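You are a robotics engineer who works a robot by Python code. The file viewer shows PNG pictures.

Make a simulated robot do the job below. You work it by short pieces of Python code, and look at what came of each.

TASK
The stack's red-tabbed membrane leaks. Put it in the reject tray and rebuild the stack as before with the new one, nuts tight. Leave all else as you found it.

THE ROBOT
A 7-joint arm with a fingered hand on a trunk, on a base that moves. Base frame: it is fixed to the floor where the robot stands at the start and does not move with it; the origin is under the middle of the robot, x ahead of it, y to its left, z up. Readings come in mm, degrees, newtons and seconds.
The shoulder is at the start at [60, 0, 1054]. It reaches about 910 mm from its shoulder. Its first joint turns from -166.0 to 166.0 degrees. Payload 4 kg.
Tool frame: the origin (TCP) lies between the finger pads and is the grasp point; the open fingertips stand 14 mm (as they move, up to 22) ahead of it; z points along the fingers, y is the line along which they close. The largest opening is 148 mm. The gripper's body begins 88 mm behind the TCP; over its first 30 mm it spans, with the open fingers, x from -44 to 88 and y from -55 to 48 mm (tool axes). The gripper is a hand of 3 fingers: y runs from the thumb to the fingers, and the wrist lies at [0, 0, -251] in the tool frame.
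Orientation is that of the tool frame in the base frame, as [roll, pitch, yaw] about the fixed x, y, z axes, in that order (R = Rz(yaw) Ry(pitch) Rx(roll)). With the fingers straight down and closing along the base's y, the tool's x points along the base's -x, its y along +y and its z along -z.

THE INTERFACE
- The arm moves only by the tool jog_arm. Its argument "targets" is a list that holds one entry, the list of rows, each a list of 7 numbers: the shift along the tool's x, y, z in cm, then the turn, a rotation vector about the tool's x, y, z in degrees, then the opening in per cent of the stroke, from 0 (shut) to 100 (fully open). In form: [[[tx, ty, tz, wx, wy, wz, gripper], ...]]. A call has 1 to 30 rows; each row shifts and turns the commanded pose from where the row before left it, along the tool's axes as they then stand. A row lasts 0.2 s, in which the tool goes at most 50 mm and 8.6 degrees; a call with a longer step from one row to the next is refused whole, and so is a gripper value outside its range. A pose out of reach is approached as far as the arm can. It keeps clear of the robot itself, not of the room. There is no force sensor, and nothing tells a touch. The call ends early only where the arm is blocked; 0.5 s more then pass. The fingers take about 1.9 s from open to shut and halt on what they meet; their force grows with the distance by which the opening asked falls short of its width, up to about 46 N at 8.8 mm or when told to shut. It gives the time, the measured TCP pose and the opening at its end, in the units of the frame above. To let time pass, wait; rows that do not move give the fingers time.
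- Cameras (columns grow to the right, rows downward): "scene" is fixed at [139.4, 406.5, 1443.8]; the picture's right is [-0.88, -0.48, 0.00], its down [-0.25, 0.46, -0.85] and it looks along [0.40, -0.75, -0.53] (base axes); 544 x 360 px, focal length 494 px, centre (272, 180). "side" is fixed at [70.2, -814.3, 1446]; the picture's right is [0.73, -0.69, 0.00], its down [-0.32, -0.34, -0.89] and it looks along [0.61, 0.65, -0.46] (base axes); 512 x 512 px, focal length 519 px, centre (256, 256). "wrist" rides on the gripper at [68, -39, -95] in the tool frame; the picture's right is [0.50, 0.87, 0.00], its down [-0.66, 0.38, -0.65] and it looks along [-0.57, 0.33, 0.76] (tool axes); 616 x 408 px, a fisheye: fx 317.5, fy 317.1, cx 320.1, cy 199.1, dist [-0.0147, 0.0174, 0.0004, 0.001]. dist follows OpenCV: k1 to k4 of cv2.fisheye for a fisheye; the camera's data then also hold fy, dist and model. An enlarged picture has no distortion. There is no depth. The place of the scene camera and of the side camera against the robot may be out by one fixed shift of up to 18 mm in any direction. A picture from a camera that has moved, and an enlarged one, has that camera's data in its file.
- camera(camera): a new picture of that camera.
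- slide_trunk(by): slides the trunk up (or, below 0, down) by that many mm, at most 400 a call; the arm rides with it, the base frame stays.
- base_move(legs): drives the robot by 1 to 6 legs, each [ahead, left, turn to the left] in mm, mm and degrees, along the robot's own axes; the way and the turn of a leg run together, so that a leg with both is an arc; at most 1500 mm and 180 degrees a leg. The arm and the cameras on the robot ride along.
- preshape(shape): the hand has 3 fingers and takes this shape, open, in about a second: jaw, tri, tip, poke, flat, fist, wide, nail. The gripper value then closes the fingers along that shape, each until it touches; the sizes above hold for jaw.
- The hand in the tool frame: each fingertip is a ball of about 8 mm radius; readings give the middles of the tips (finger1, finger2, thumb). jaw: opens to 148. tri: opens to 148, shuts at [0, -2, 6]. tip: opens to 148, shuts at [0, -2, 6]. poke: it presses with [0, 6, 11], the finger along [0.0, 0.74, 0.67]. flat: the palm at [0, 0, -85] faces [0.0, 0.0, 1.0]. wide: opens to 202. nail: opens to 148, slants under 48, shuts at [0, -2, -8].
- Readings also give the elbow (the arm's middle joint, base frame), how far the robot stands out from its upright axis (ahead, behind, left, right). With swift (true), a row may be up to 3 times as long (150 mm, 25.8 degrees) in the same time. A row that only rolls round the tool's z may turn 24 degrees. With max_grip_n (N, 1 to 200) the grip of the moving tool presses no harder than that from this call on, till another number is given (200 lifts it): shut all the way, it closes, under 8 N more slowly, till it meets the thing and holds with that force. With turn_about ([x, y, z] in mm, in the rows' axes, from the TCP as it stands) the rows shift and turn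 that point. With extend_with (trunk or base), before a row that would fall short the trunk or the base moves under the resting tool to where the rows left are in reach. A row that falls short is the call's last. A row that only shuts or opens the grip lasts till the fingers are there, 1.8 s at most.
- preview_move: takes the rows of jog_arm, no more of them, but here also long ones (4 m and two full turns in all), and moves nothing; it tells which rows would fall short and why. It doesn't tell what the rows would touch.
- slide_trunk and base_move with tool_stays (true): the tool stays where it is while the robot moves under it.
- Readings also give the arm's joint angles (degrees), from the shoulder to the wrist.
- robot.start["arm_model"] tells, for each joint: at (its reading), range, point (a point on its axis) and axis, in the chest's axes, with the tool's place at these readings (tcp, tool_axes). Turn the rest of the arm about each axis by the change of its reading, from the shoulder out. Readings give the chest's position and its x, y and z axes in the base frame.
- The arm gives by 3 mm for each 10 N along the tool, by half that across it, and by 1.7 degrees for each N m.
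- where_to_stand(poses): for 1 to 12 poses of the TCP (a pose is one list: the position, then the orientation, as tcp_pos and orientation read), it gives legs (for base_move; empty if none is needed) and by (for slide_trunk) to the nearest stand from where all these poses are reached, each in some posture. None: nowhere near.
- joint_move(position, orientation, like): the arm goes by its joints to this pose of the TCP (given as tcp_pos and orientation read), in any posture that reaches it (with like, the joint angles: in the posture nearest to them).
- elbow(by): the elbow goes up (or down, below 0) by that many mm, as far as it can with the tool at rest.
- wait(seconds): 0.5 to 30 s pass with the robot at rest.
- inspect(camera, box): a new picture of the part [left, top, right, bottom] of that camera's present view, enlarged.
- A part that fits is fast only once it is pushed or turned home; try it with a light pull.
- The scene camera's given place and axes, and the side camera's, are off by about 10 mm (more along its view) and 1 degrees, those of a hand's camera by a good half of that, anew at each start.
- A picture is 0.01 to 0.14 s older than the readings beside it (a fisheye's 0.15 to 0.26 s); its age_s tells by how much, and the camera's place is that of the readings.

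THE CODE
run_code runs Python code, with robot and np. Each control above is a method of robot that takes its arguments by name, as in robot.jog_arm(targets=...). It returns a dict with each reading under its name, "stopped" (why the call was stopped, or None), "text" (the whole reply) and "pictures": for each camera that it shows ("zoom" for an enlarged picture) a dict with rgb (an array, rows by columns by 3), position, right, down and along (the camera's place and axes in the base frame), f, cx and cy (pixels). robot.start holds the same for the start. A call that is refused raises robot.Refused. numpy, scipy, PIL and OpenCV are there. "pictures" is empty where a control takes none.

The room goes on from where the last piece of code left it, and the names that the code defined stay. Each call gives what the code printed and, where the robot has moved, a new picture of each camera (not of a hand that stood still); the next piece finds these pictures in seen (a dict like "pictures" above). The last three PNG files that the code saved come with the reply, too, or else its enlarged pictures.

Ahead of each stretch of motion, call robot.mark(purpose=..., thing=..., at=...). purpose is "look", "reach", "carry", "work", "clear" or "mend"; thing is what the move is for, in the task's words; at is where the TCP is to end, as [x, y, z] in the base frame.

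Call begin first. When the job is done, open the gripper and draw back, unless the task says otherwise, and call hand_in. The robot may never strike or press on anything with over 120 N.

Request:
begin()

```text
The code runs in /workdir/runs/start0.
clock: 0.0
tcp_pos: [251.0, -227.1, 1078.9]
orientation: [-180.0, 0.0, 179.9]
gripper_width: 147.7
shape: jaw
fingertips: [[70.8, 41.2, 6.2], [-71.3, 41.2, 6.0], [-0.6, -81.3, 6.6]]
joint angles: [15.5, -11.8, -29.8, 117.6, -6.1, 72.8, -132.9]
elbow: [19.7, -5.9, 1391.5]
trunk travel left (down, up): [-489.0, 101.0]
robot x, y, heading: [-1.6, -0.8, 0.0]
stands out: [333.0, 285.0, 314.0, 319.0]
chest position: [-0.2, 0.1, 1053.8]
chest axes: [[1.0, 0.0, 0.0], [0.0, 1.0, 0.0], [0.0, 0.0, 1.0]]
at 0 s; pictures: scene, wrist, side
```

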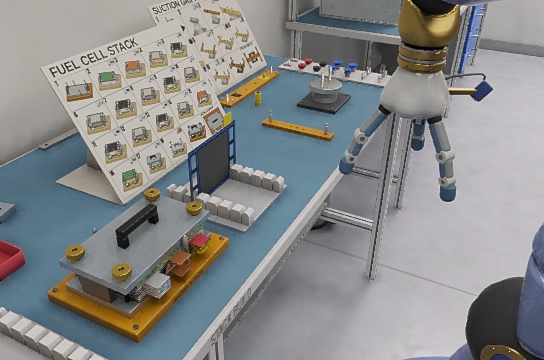

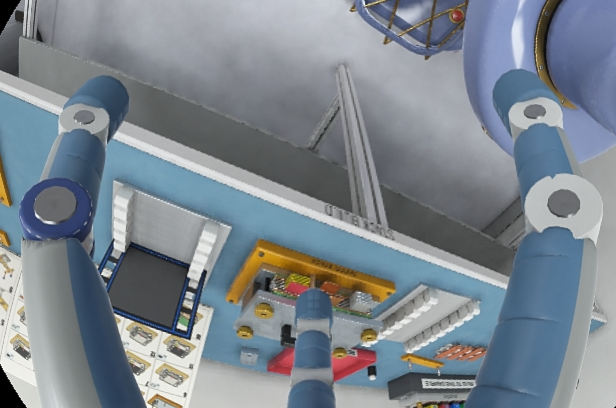

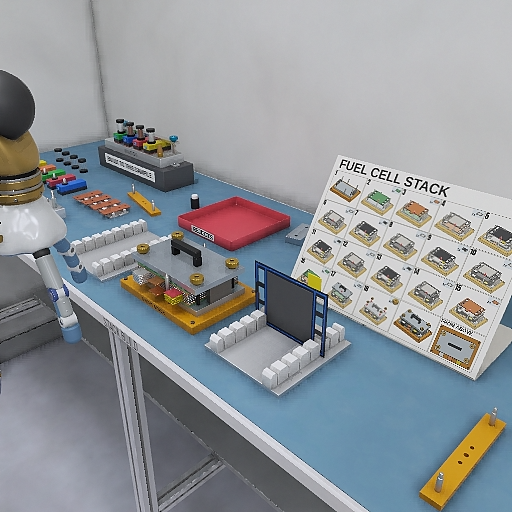

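```python
import numpy as np, cv2, json
from PIL import Image
print({k:v for k,v in robot.start.items() if k not in('pictures','text')})
def save(p,name,scale=1):
    im=Image.fromarray(p['rgb'])
    if scale!=1: im=im.resize((int(im.width*scale),int(im.height*scale)),Image.LANCZOS)
    im.save(name)
r=robot.inspect(camera='side',box=[290,150,512,385]); save(r['pictures']['zoom'],'a.png'); print(r['text'])
r=robot.inspect(camera='side',box=[110,220,270,340]); save(r['pictures']['zoom'],'b.png')
r=robot.inspect(camera='scene',box=[40,170,240,350]); save(r['pictures']['zoom'],'c.png')
print({k:v for k,v in r['pictures']['zoom'].items() if k!='rgb'}, r['pictures']['zoom']['rgb'].shape)
```

```text
{'stopped': None, 'clock': 0.0, 'tcp_pos': [251.0, -227.1, 1078.9], 'orientation': [-180.0, 0.0, 179.9], 'gripper_width': 147.7, 'shape': 'jaw', 'fingertips': [[70.8, 41.2, 6.2], [-71.3, 41.2, 6.0], [-0.6, -81.3, 6.6]], 'joint angles': [15.5, -11.8, -29.8, 117.6, -6.1, 72.8, -132.9], 'elbow': [19.7, -5.9, 1391.5], 'trunk travel left (down, up)': [-489.0, 101.0], 'robot x, y, heading': [-1.6, -0.8, 0.0], 'stands out': [333.0, 285.0, 314.0, 319.0], 'chest position': [-0.2, 0.1, 1053.8], 'chest axes': [[1.0, 0.0, 0.0], [0.0, 1.0, 0.0], [0.0, 0.0, 1.0]], 'arm_model': {'at': [15.48, -11.77, -29.76, 117.57, -6.08, 72.77, -132.9], 'range': [[-164.0, 164.0], [-84.0, 118.0], [-147.0, 147.0], [2.0, 147.0], [-164.0, 164.0], [-115.0, 115.0], [-172.0, 172.0]], 'point': [[60.0, 0.0, -161.7], [60.0, 0.0, 0.2], [40.2, 5.5, 99.1], [18.9, -7.5, 336.2], [96.6, -84.9, 340.2], [250.4, -227.9, 275.0], [250.4, -227.9, 205.0]], 'axis': [[0.0, 0.0, -1.0], [0.2669, 0.9637, 0.0], [-0.1965, 0.0544, 0.979], [0.6999, 0.707, 0.1012], [0.6996, -0.6502, -0.2963], [0.6808, 0.7325, 0.0001], [0.0001, 0.0001, -1.0]],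 'slides': [False, False, False, False, False, False, False], 'tcp': [250.5, -227.9, 24.4], 'tool_axes': [[-1.0, 0.0, -0.0001], [0.0, 1.0, 0.0001], [0.0001, 0.0001, -1.0]]}}
2.18 times; it has an f, cx and cy of its own
{'position': array([ 139.4,  406.5, 1443.8]), 'right': array([-0.8792, -0.4765,  0.    ]), 'down': array([-0.2515,  0.4641, -0.8493]), 'along': array([ 0.4047, -0.7467, -0.5279]), 'f': 989.1, 'cx': 536.0, 'cy': 20.0, 'age_s': 0.081} (360, 544, 3)
at 0 s; pictures: a.png, b.png, c.png
```

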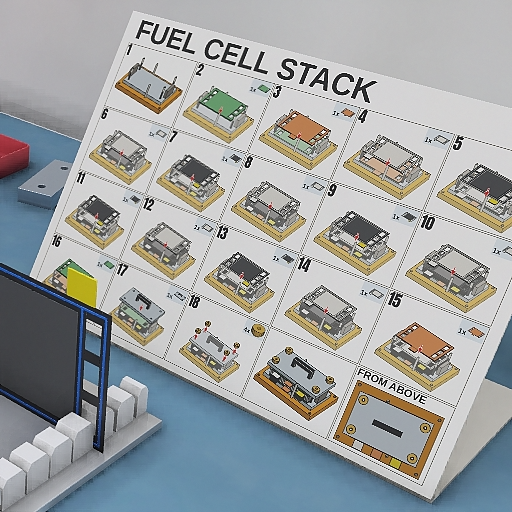

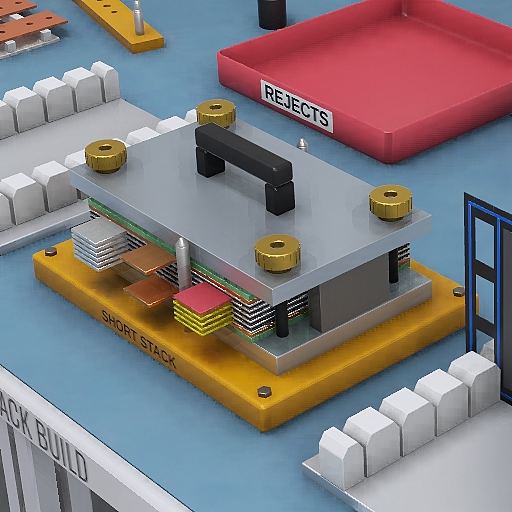

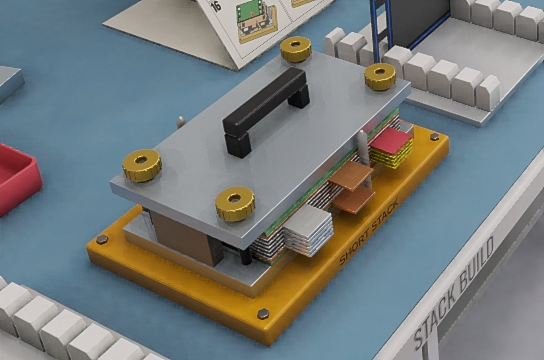

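```python
def zoom(cam,box,name,scale=2):
    r=robot.inspect(camera=cam,box=box); p=r['pictures']['zoom']; save(p,name,scale); return p
z1=zoom('side',[125,265,210,325],'a.png')
z2=zoom('scene',[130,220,220,310],'b.png')
z3=zoom('wrist',[220,230,400,380],'c.png')
```

```text
at 0 s; pictures: a.png, b.png, c.png
```

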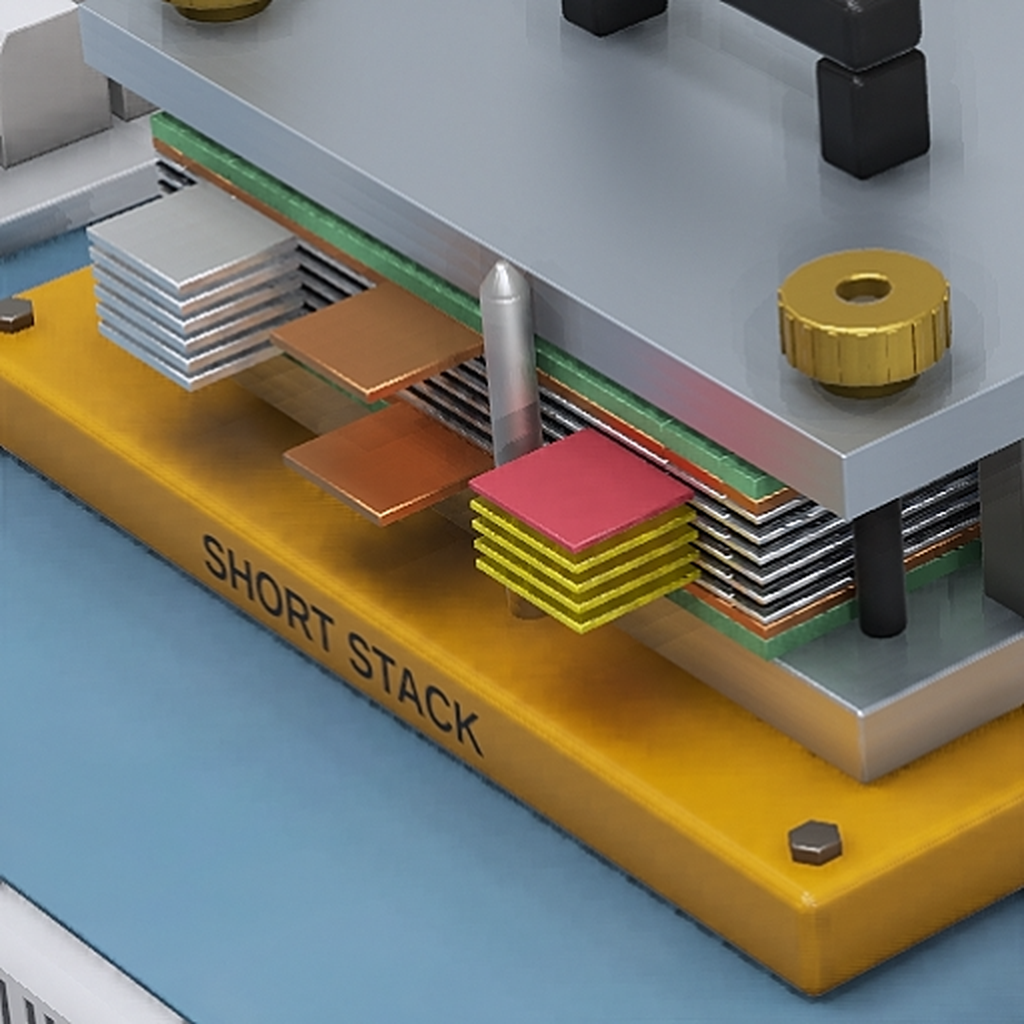

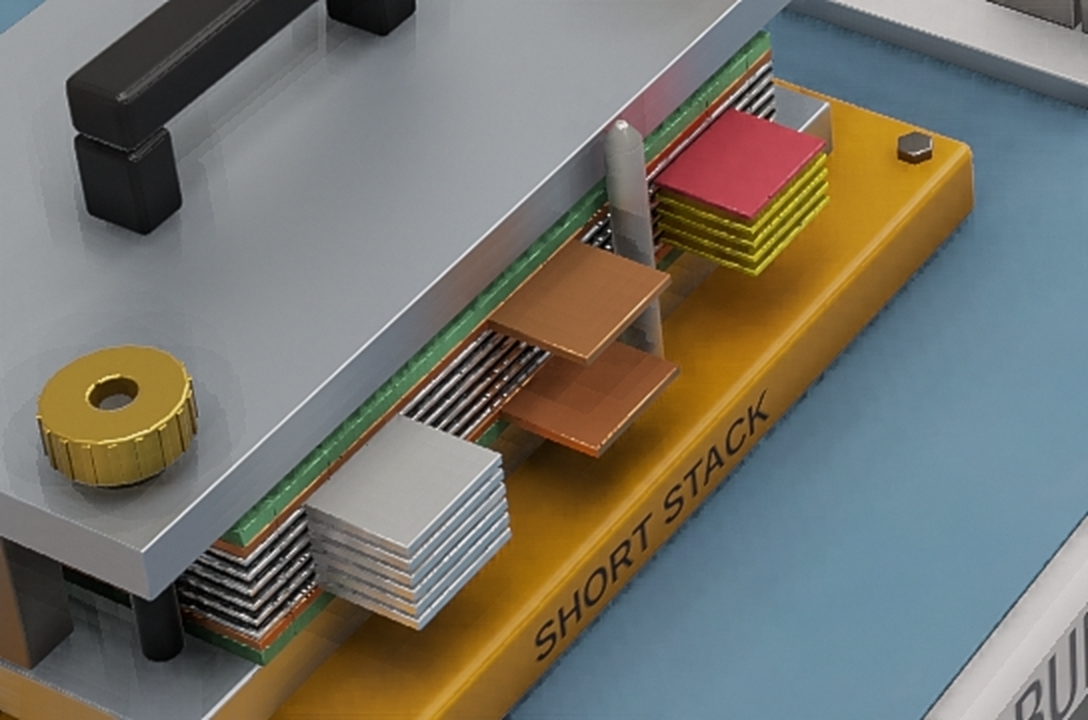

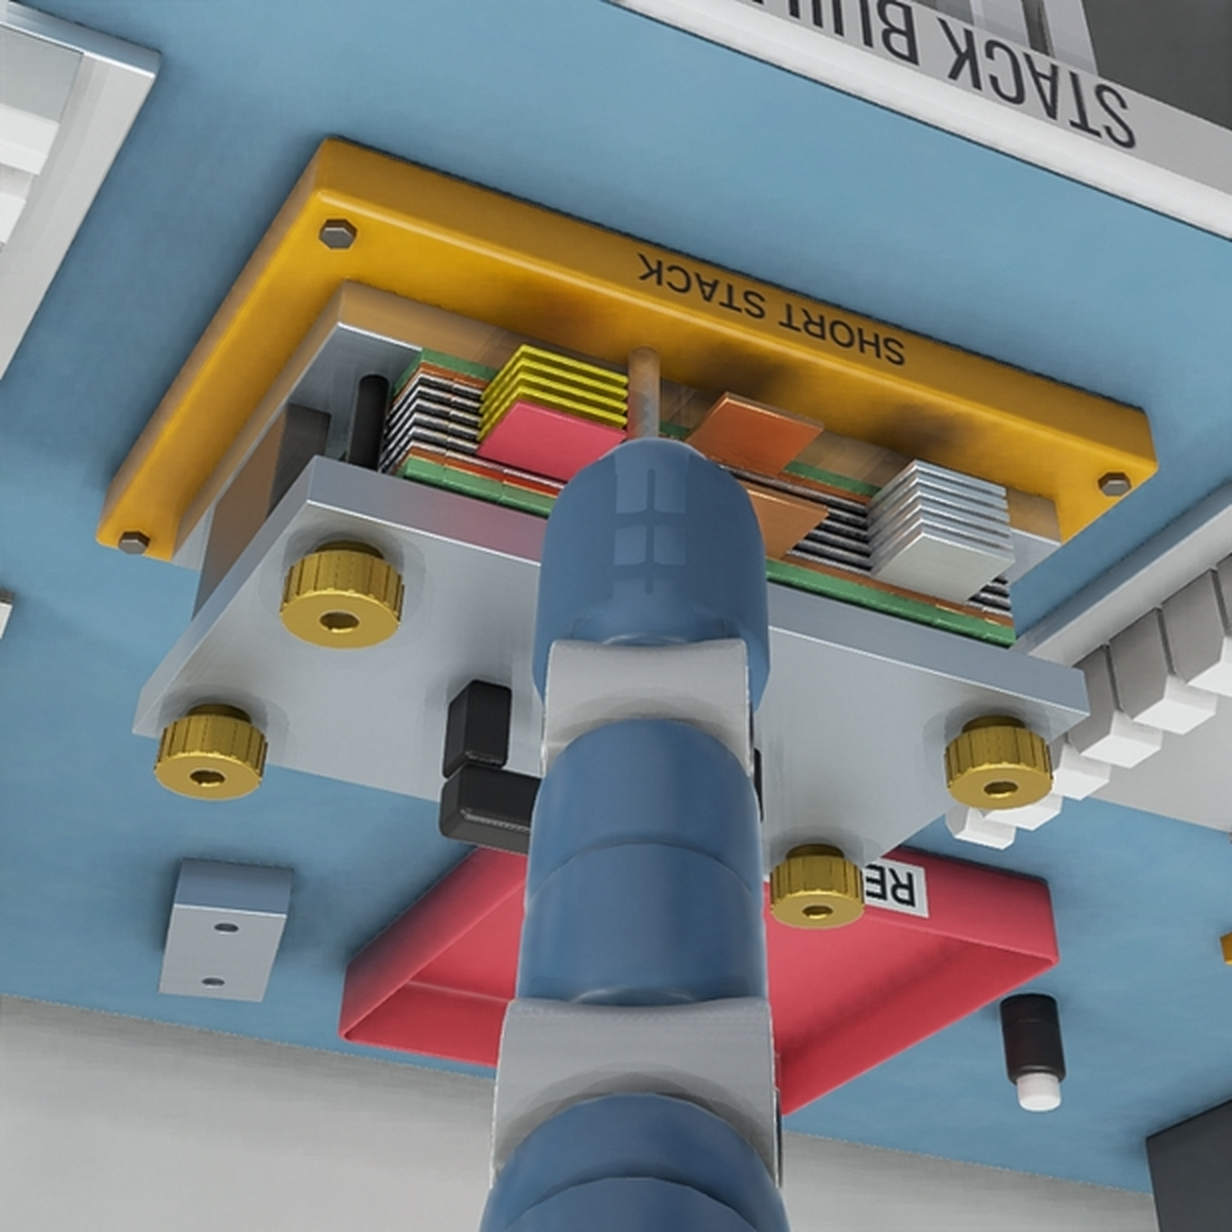

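```python
z1=zoom('side',[320,165,420,260],'a.png')
z2=zoom('side',[415,185,512,285],'b.png')
z3=zoom('side',[295,250,405,345],'c.png')
```

```text
at 0 s; pictures: a.png, b.png, c.png
```

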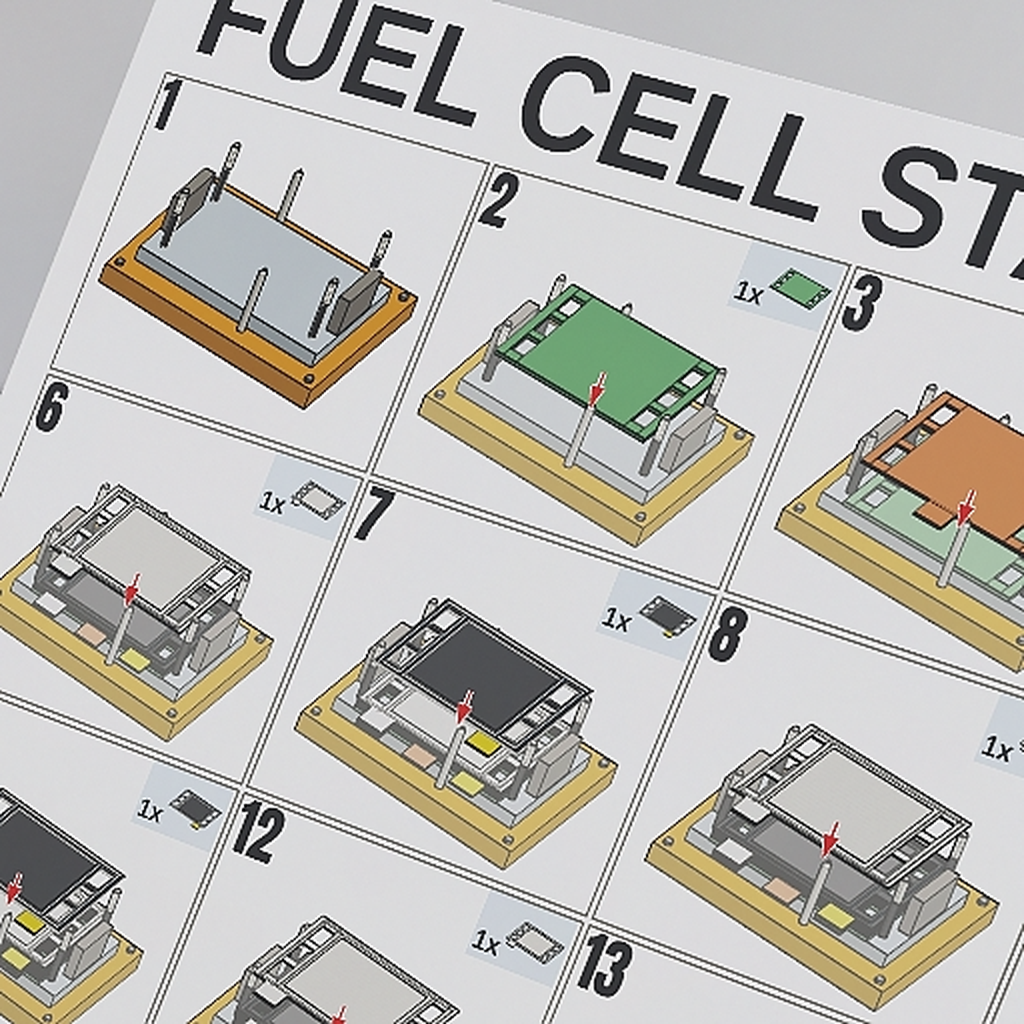

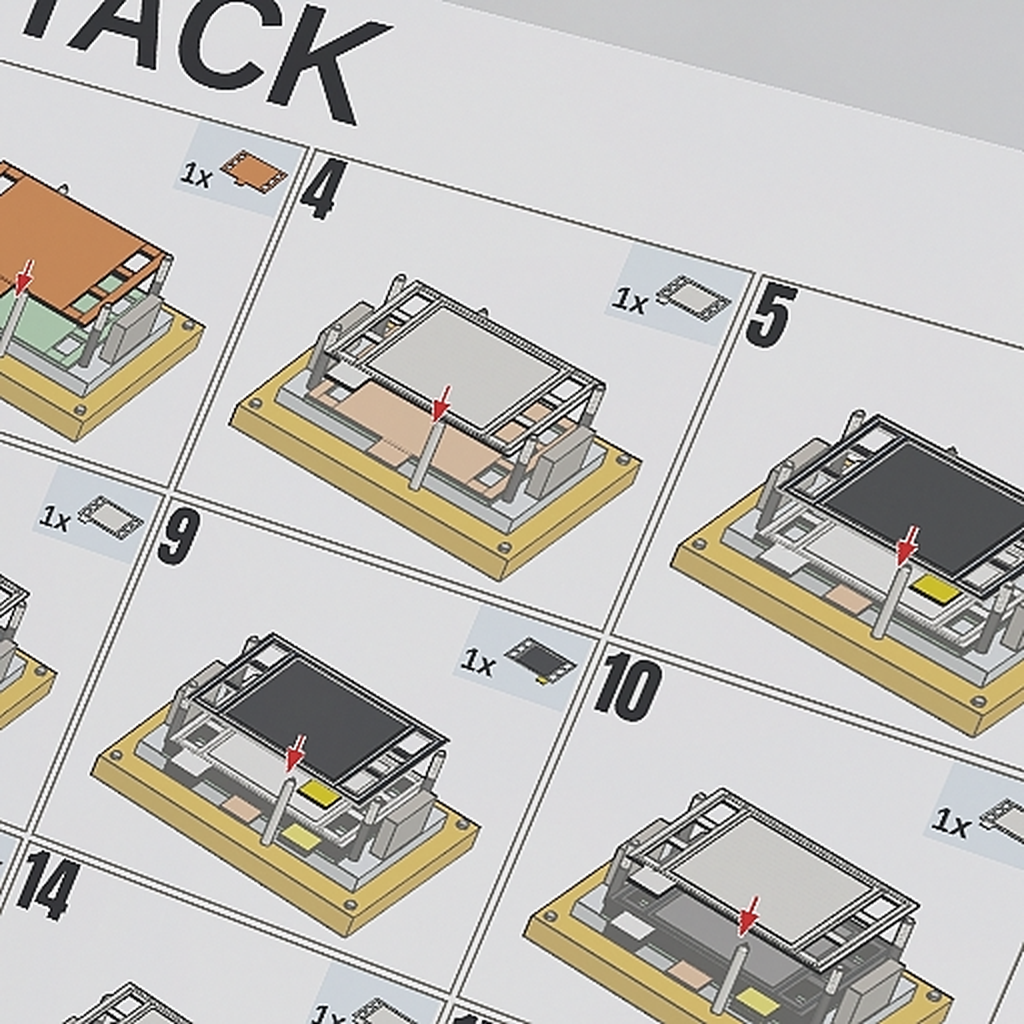

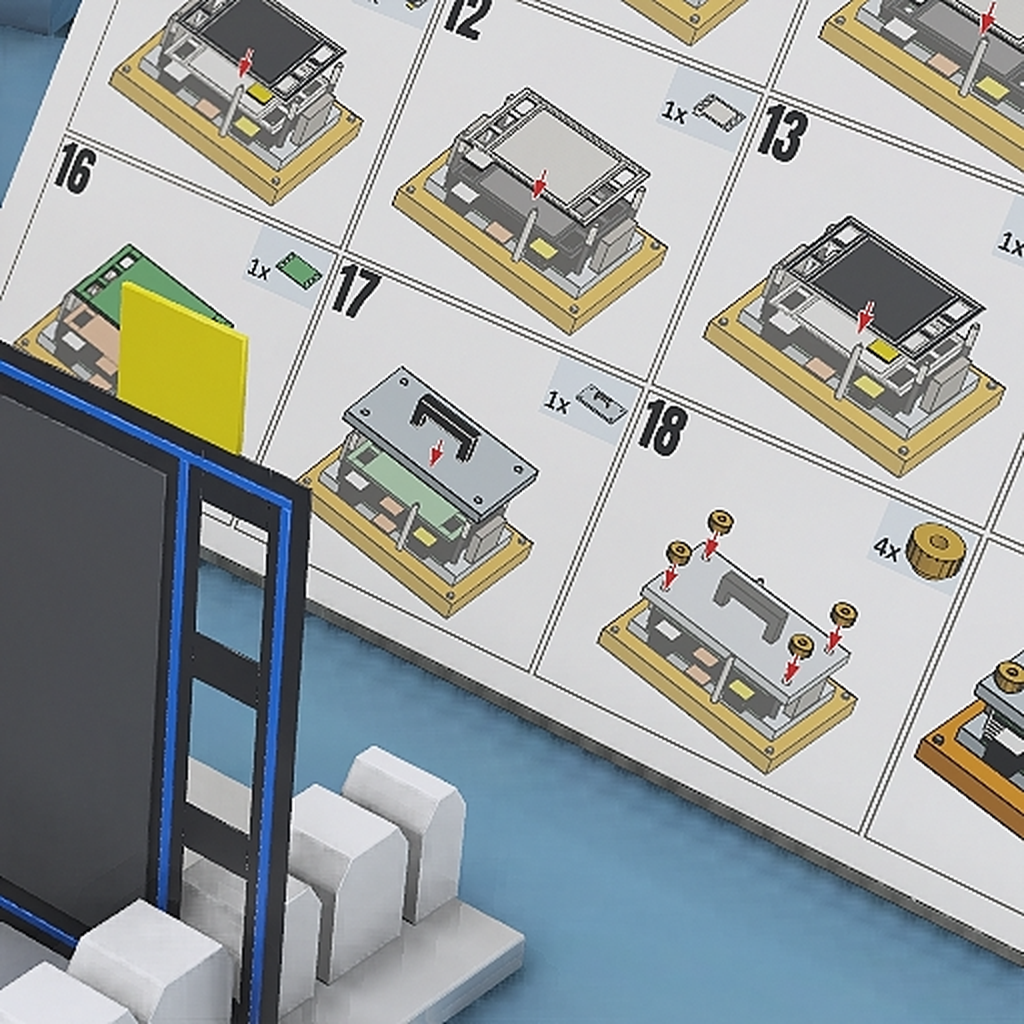

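```python
z1=zoom('side',[385,270,495,380],'a.png')
z2=zoom('side',[200,250,360,400],'b.png')
z3=zoom('scene',[160,105,295,235],'c.png')
```

```text
at 0 s; pictures: a.png, b.png, c.png
```

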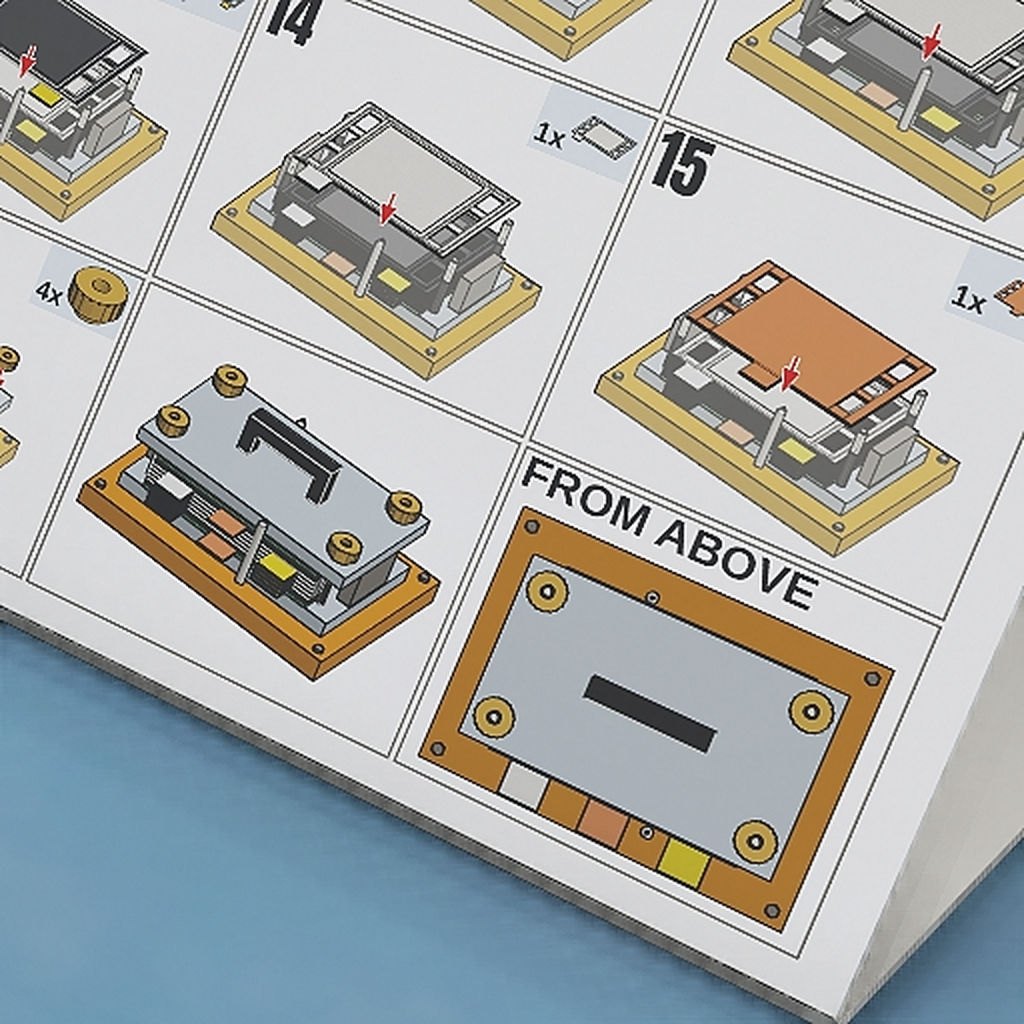

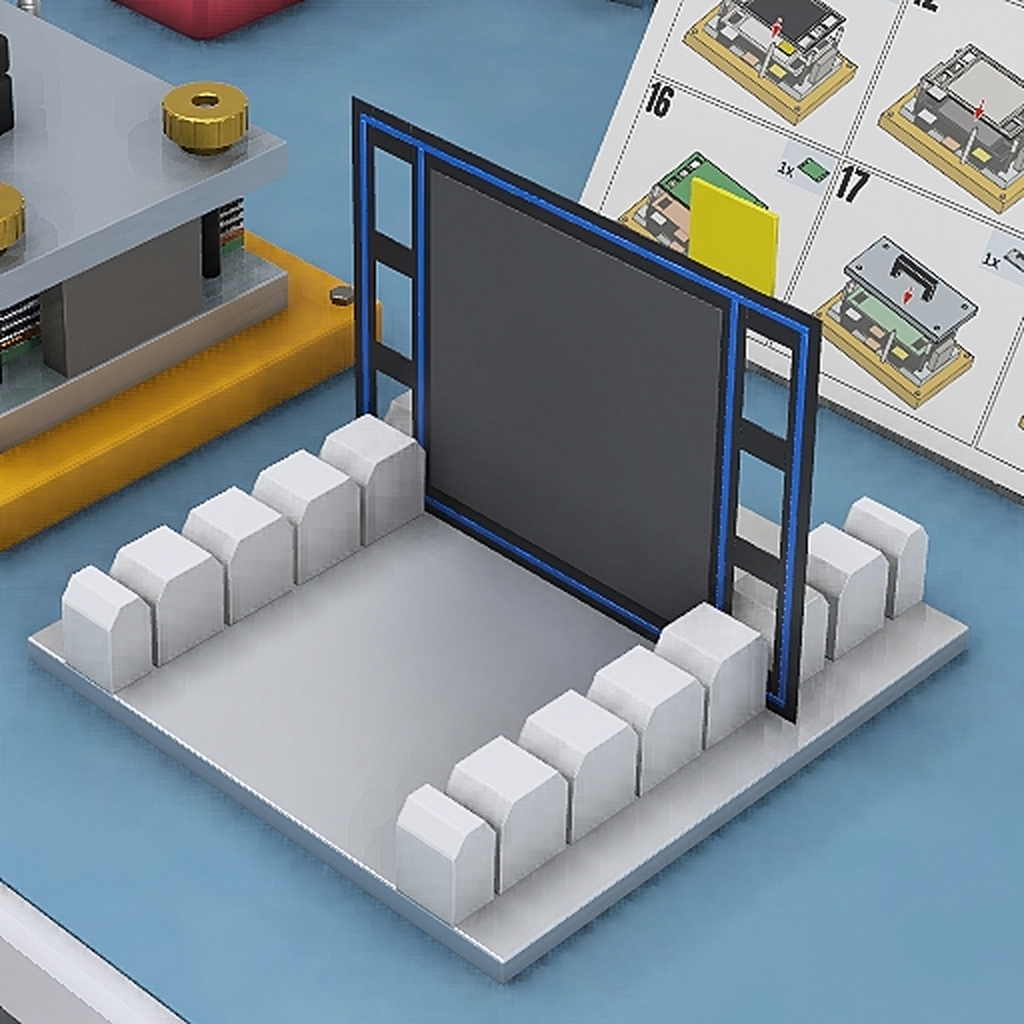

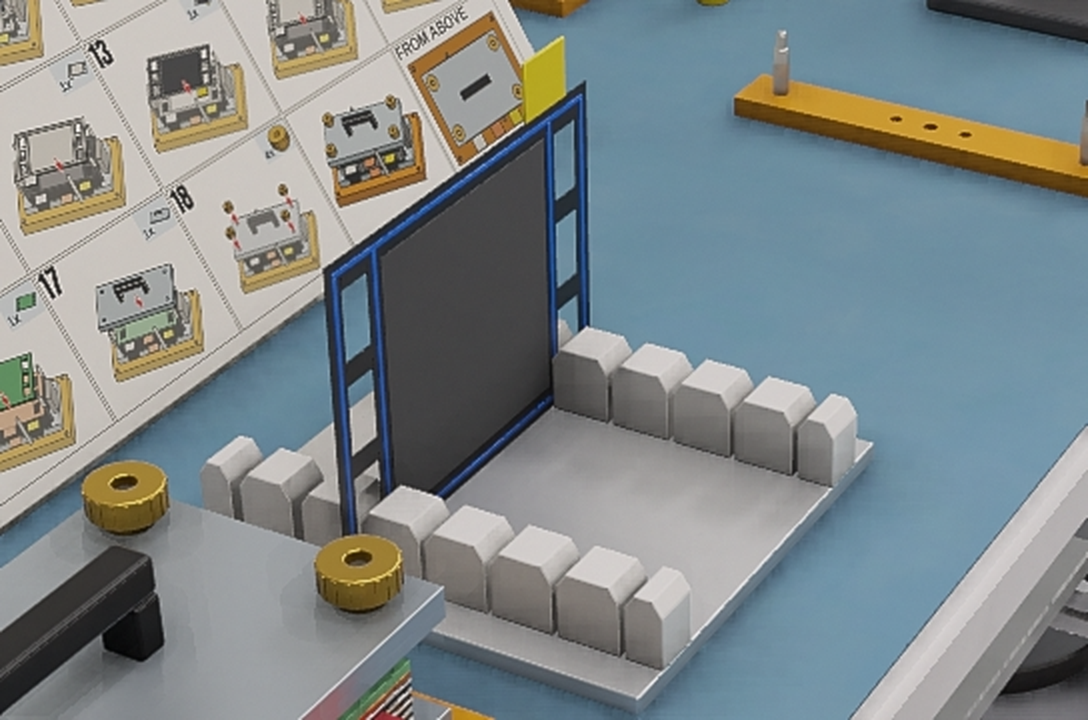

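```python
z1=zoom('side',[50,180,210,320],'a.png')
z2=zoom('side',[170,170,330,300],'b.png')
z3=zoom('scene',[0,180,200,360],'c.png')
```

```text
at 0 s; pictures: a.png, b.png, c.png
```

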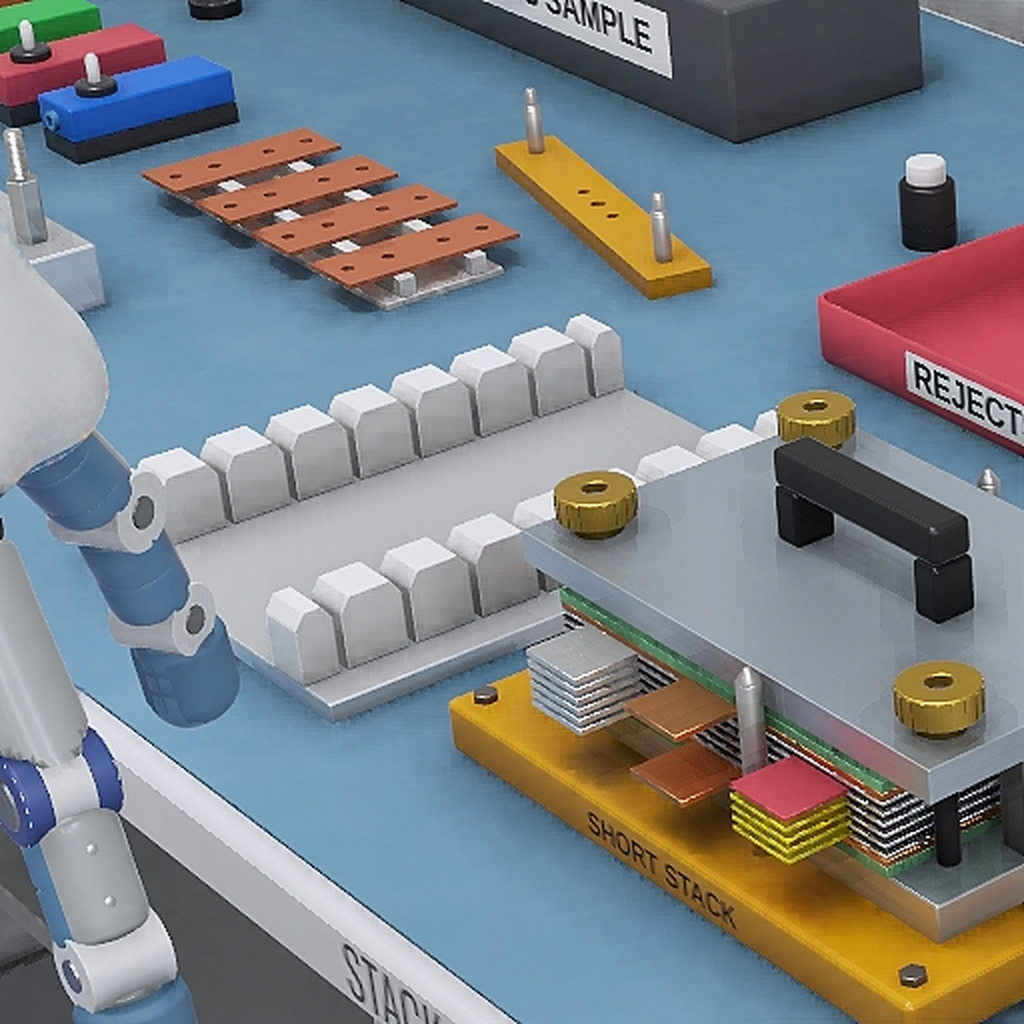

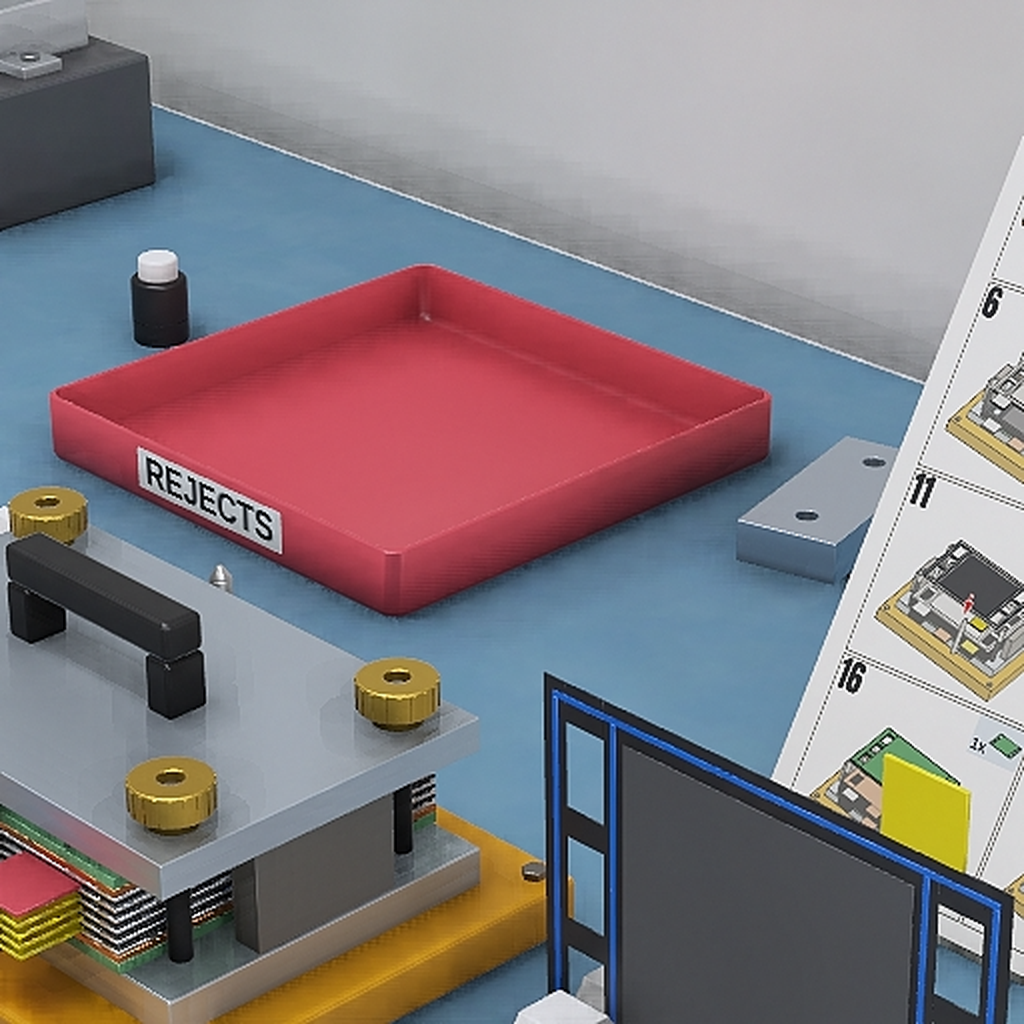

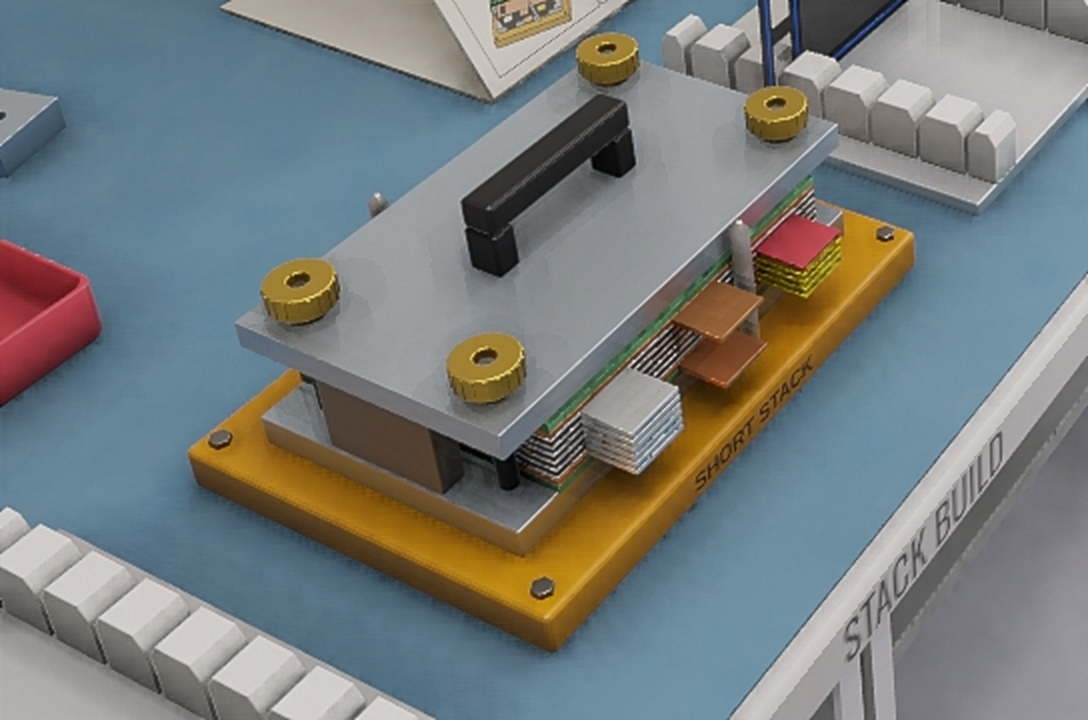

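```python
from scipy.spatial.transform import Rotation as Rot
from scipy.optimize import least_squares
state={'pos':np.array(robot.start['tcp_pos']),'R':Rot.from_euler('xyz',robot.start['orientation'],degrees=True).as_matrix()}
PICS={}
def zoom(cam,box,name,scale=2,key=None):
    r=robot.inspect(camera=cam,box=[int(b) for b in box]); p=dict(r['pictures']['zoom'])
    p['cam']=cam; p['scale']=scale; p['tcp']=state['pos'].copy(); p['Rt']=state['R'].copy()
    if name: save(p,name,scale)
    if key: PICS[key]=p
    return p
a=zoom('side',[115,215,265,345],'a.png',key='s0')
b=zoom('scene',[35,175,245,345],'b.png',key='c0')
c=zoom('wrist',[220,230,400,380],'c.png',key='w0')
for p in (a,b,c): print({k:v for k,v in p.items() if k not in('rgb','Rt')})
print({k:v for k,v in robot.start['pictures']['wrist'].items() if k!='rgb'})
```

```text
{'position': array([  70.2, -814.3, 1446. ]), 'right': array([ 0.7285, -0.6851,  0.    ]), 'down': array([-0.3159, -0.3359, -0.8873]), 'along': array([ 0.6079,  0.6464, -0.4612]), 'f': 1772.9, 'cx': 481.3, 'cy': 174.1, 'age_s': 0.049, 'cam': 'side', 'scale': 2, 'tcp': array([ 251. , -227.1, 1078.9])}
{'position': array([ 139.4,  406.5, 1443.8]), 'right': array([-0.8792, -0.4765,  0.    ]), 'down': array([-0.2515,  0.4641, -0.8493]), 'along': array([ 0.4047, -0.7467, -0.5279]), 'f': 1047.3, 'cx': 551.5, 'cy': 10.6, 'age_s': 0.081, 'cam': 'scene', 'scale': 2, 'tcp': array([ 251. , -227.1, 1078.9])}
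{'position': array([ 182.3, -266.3, 1172.7]), 'right': array([-0.5   ,  0.866 ,  0.0009]), 'down': array([0.6556, 0.3777, 0.6538]), 'along': array([ 0.5659,  0.3275, -0.7566]), 'f': 931.0, 'cx': 344.7, 'cy': -49.9, 'age_s': 0.252, 'cam': 'wrist', 'scale': 2, 'tcp': array([ 251. , -227.1, 1078.9])}
{'position': array([ 182.3, -266.3, 1172.7]), 'right': array([-0.5   ,  0.866 ,  0.0009]), 'down': array([0.6556, 0.3777, 0.6538]), 'along': array([ 0.5659,  0.3275, -0.7566]), 'f': 317.5, 'cx': 320.1, 'cy': 199.1, 'fy': 317.1, 'dist': array([-0.0147,  0.0174,  0.0004,  0.001 ]), 'model': 'fisheye', 'age_s': 0.252}
at 0 s; pictures: a.png, b.png, c.png
```

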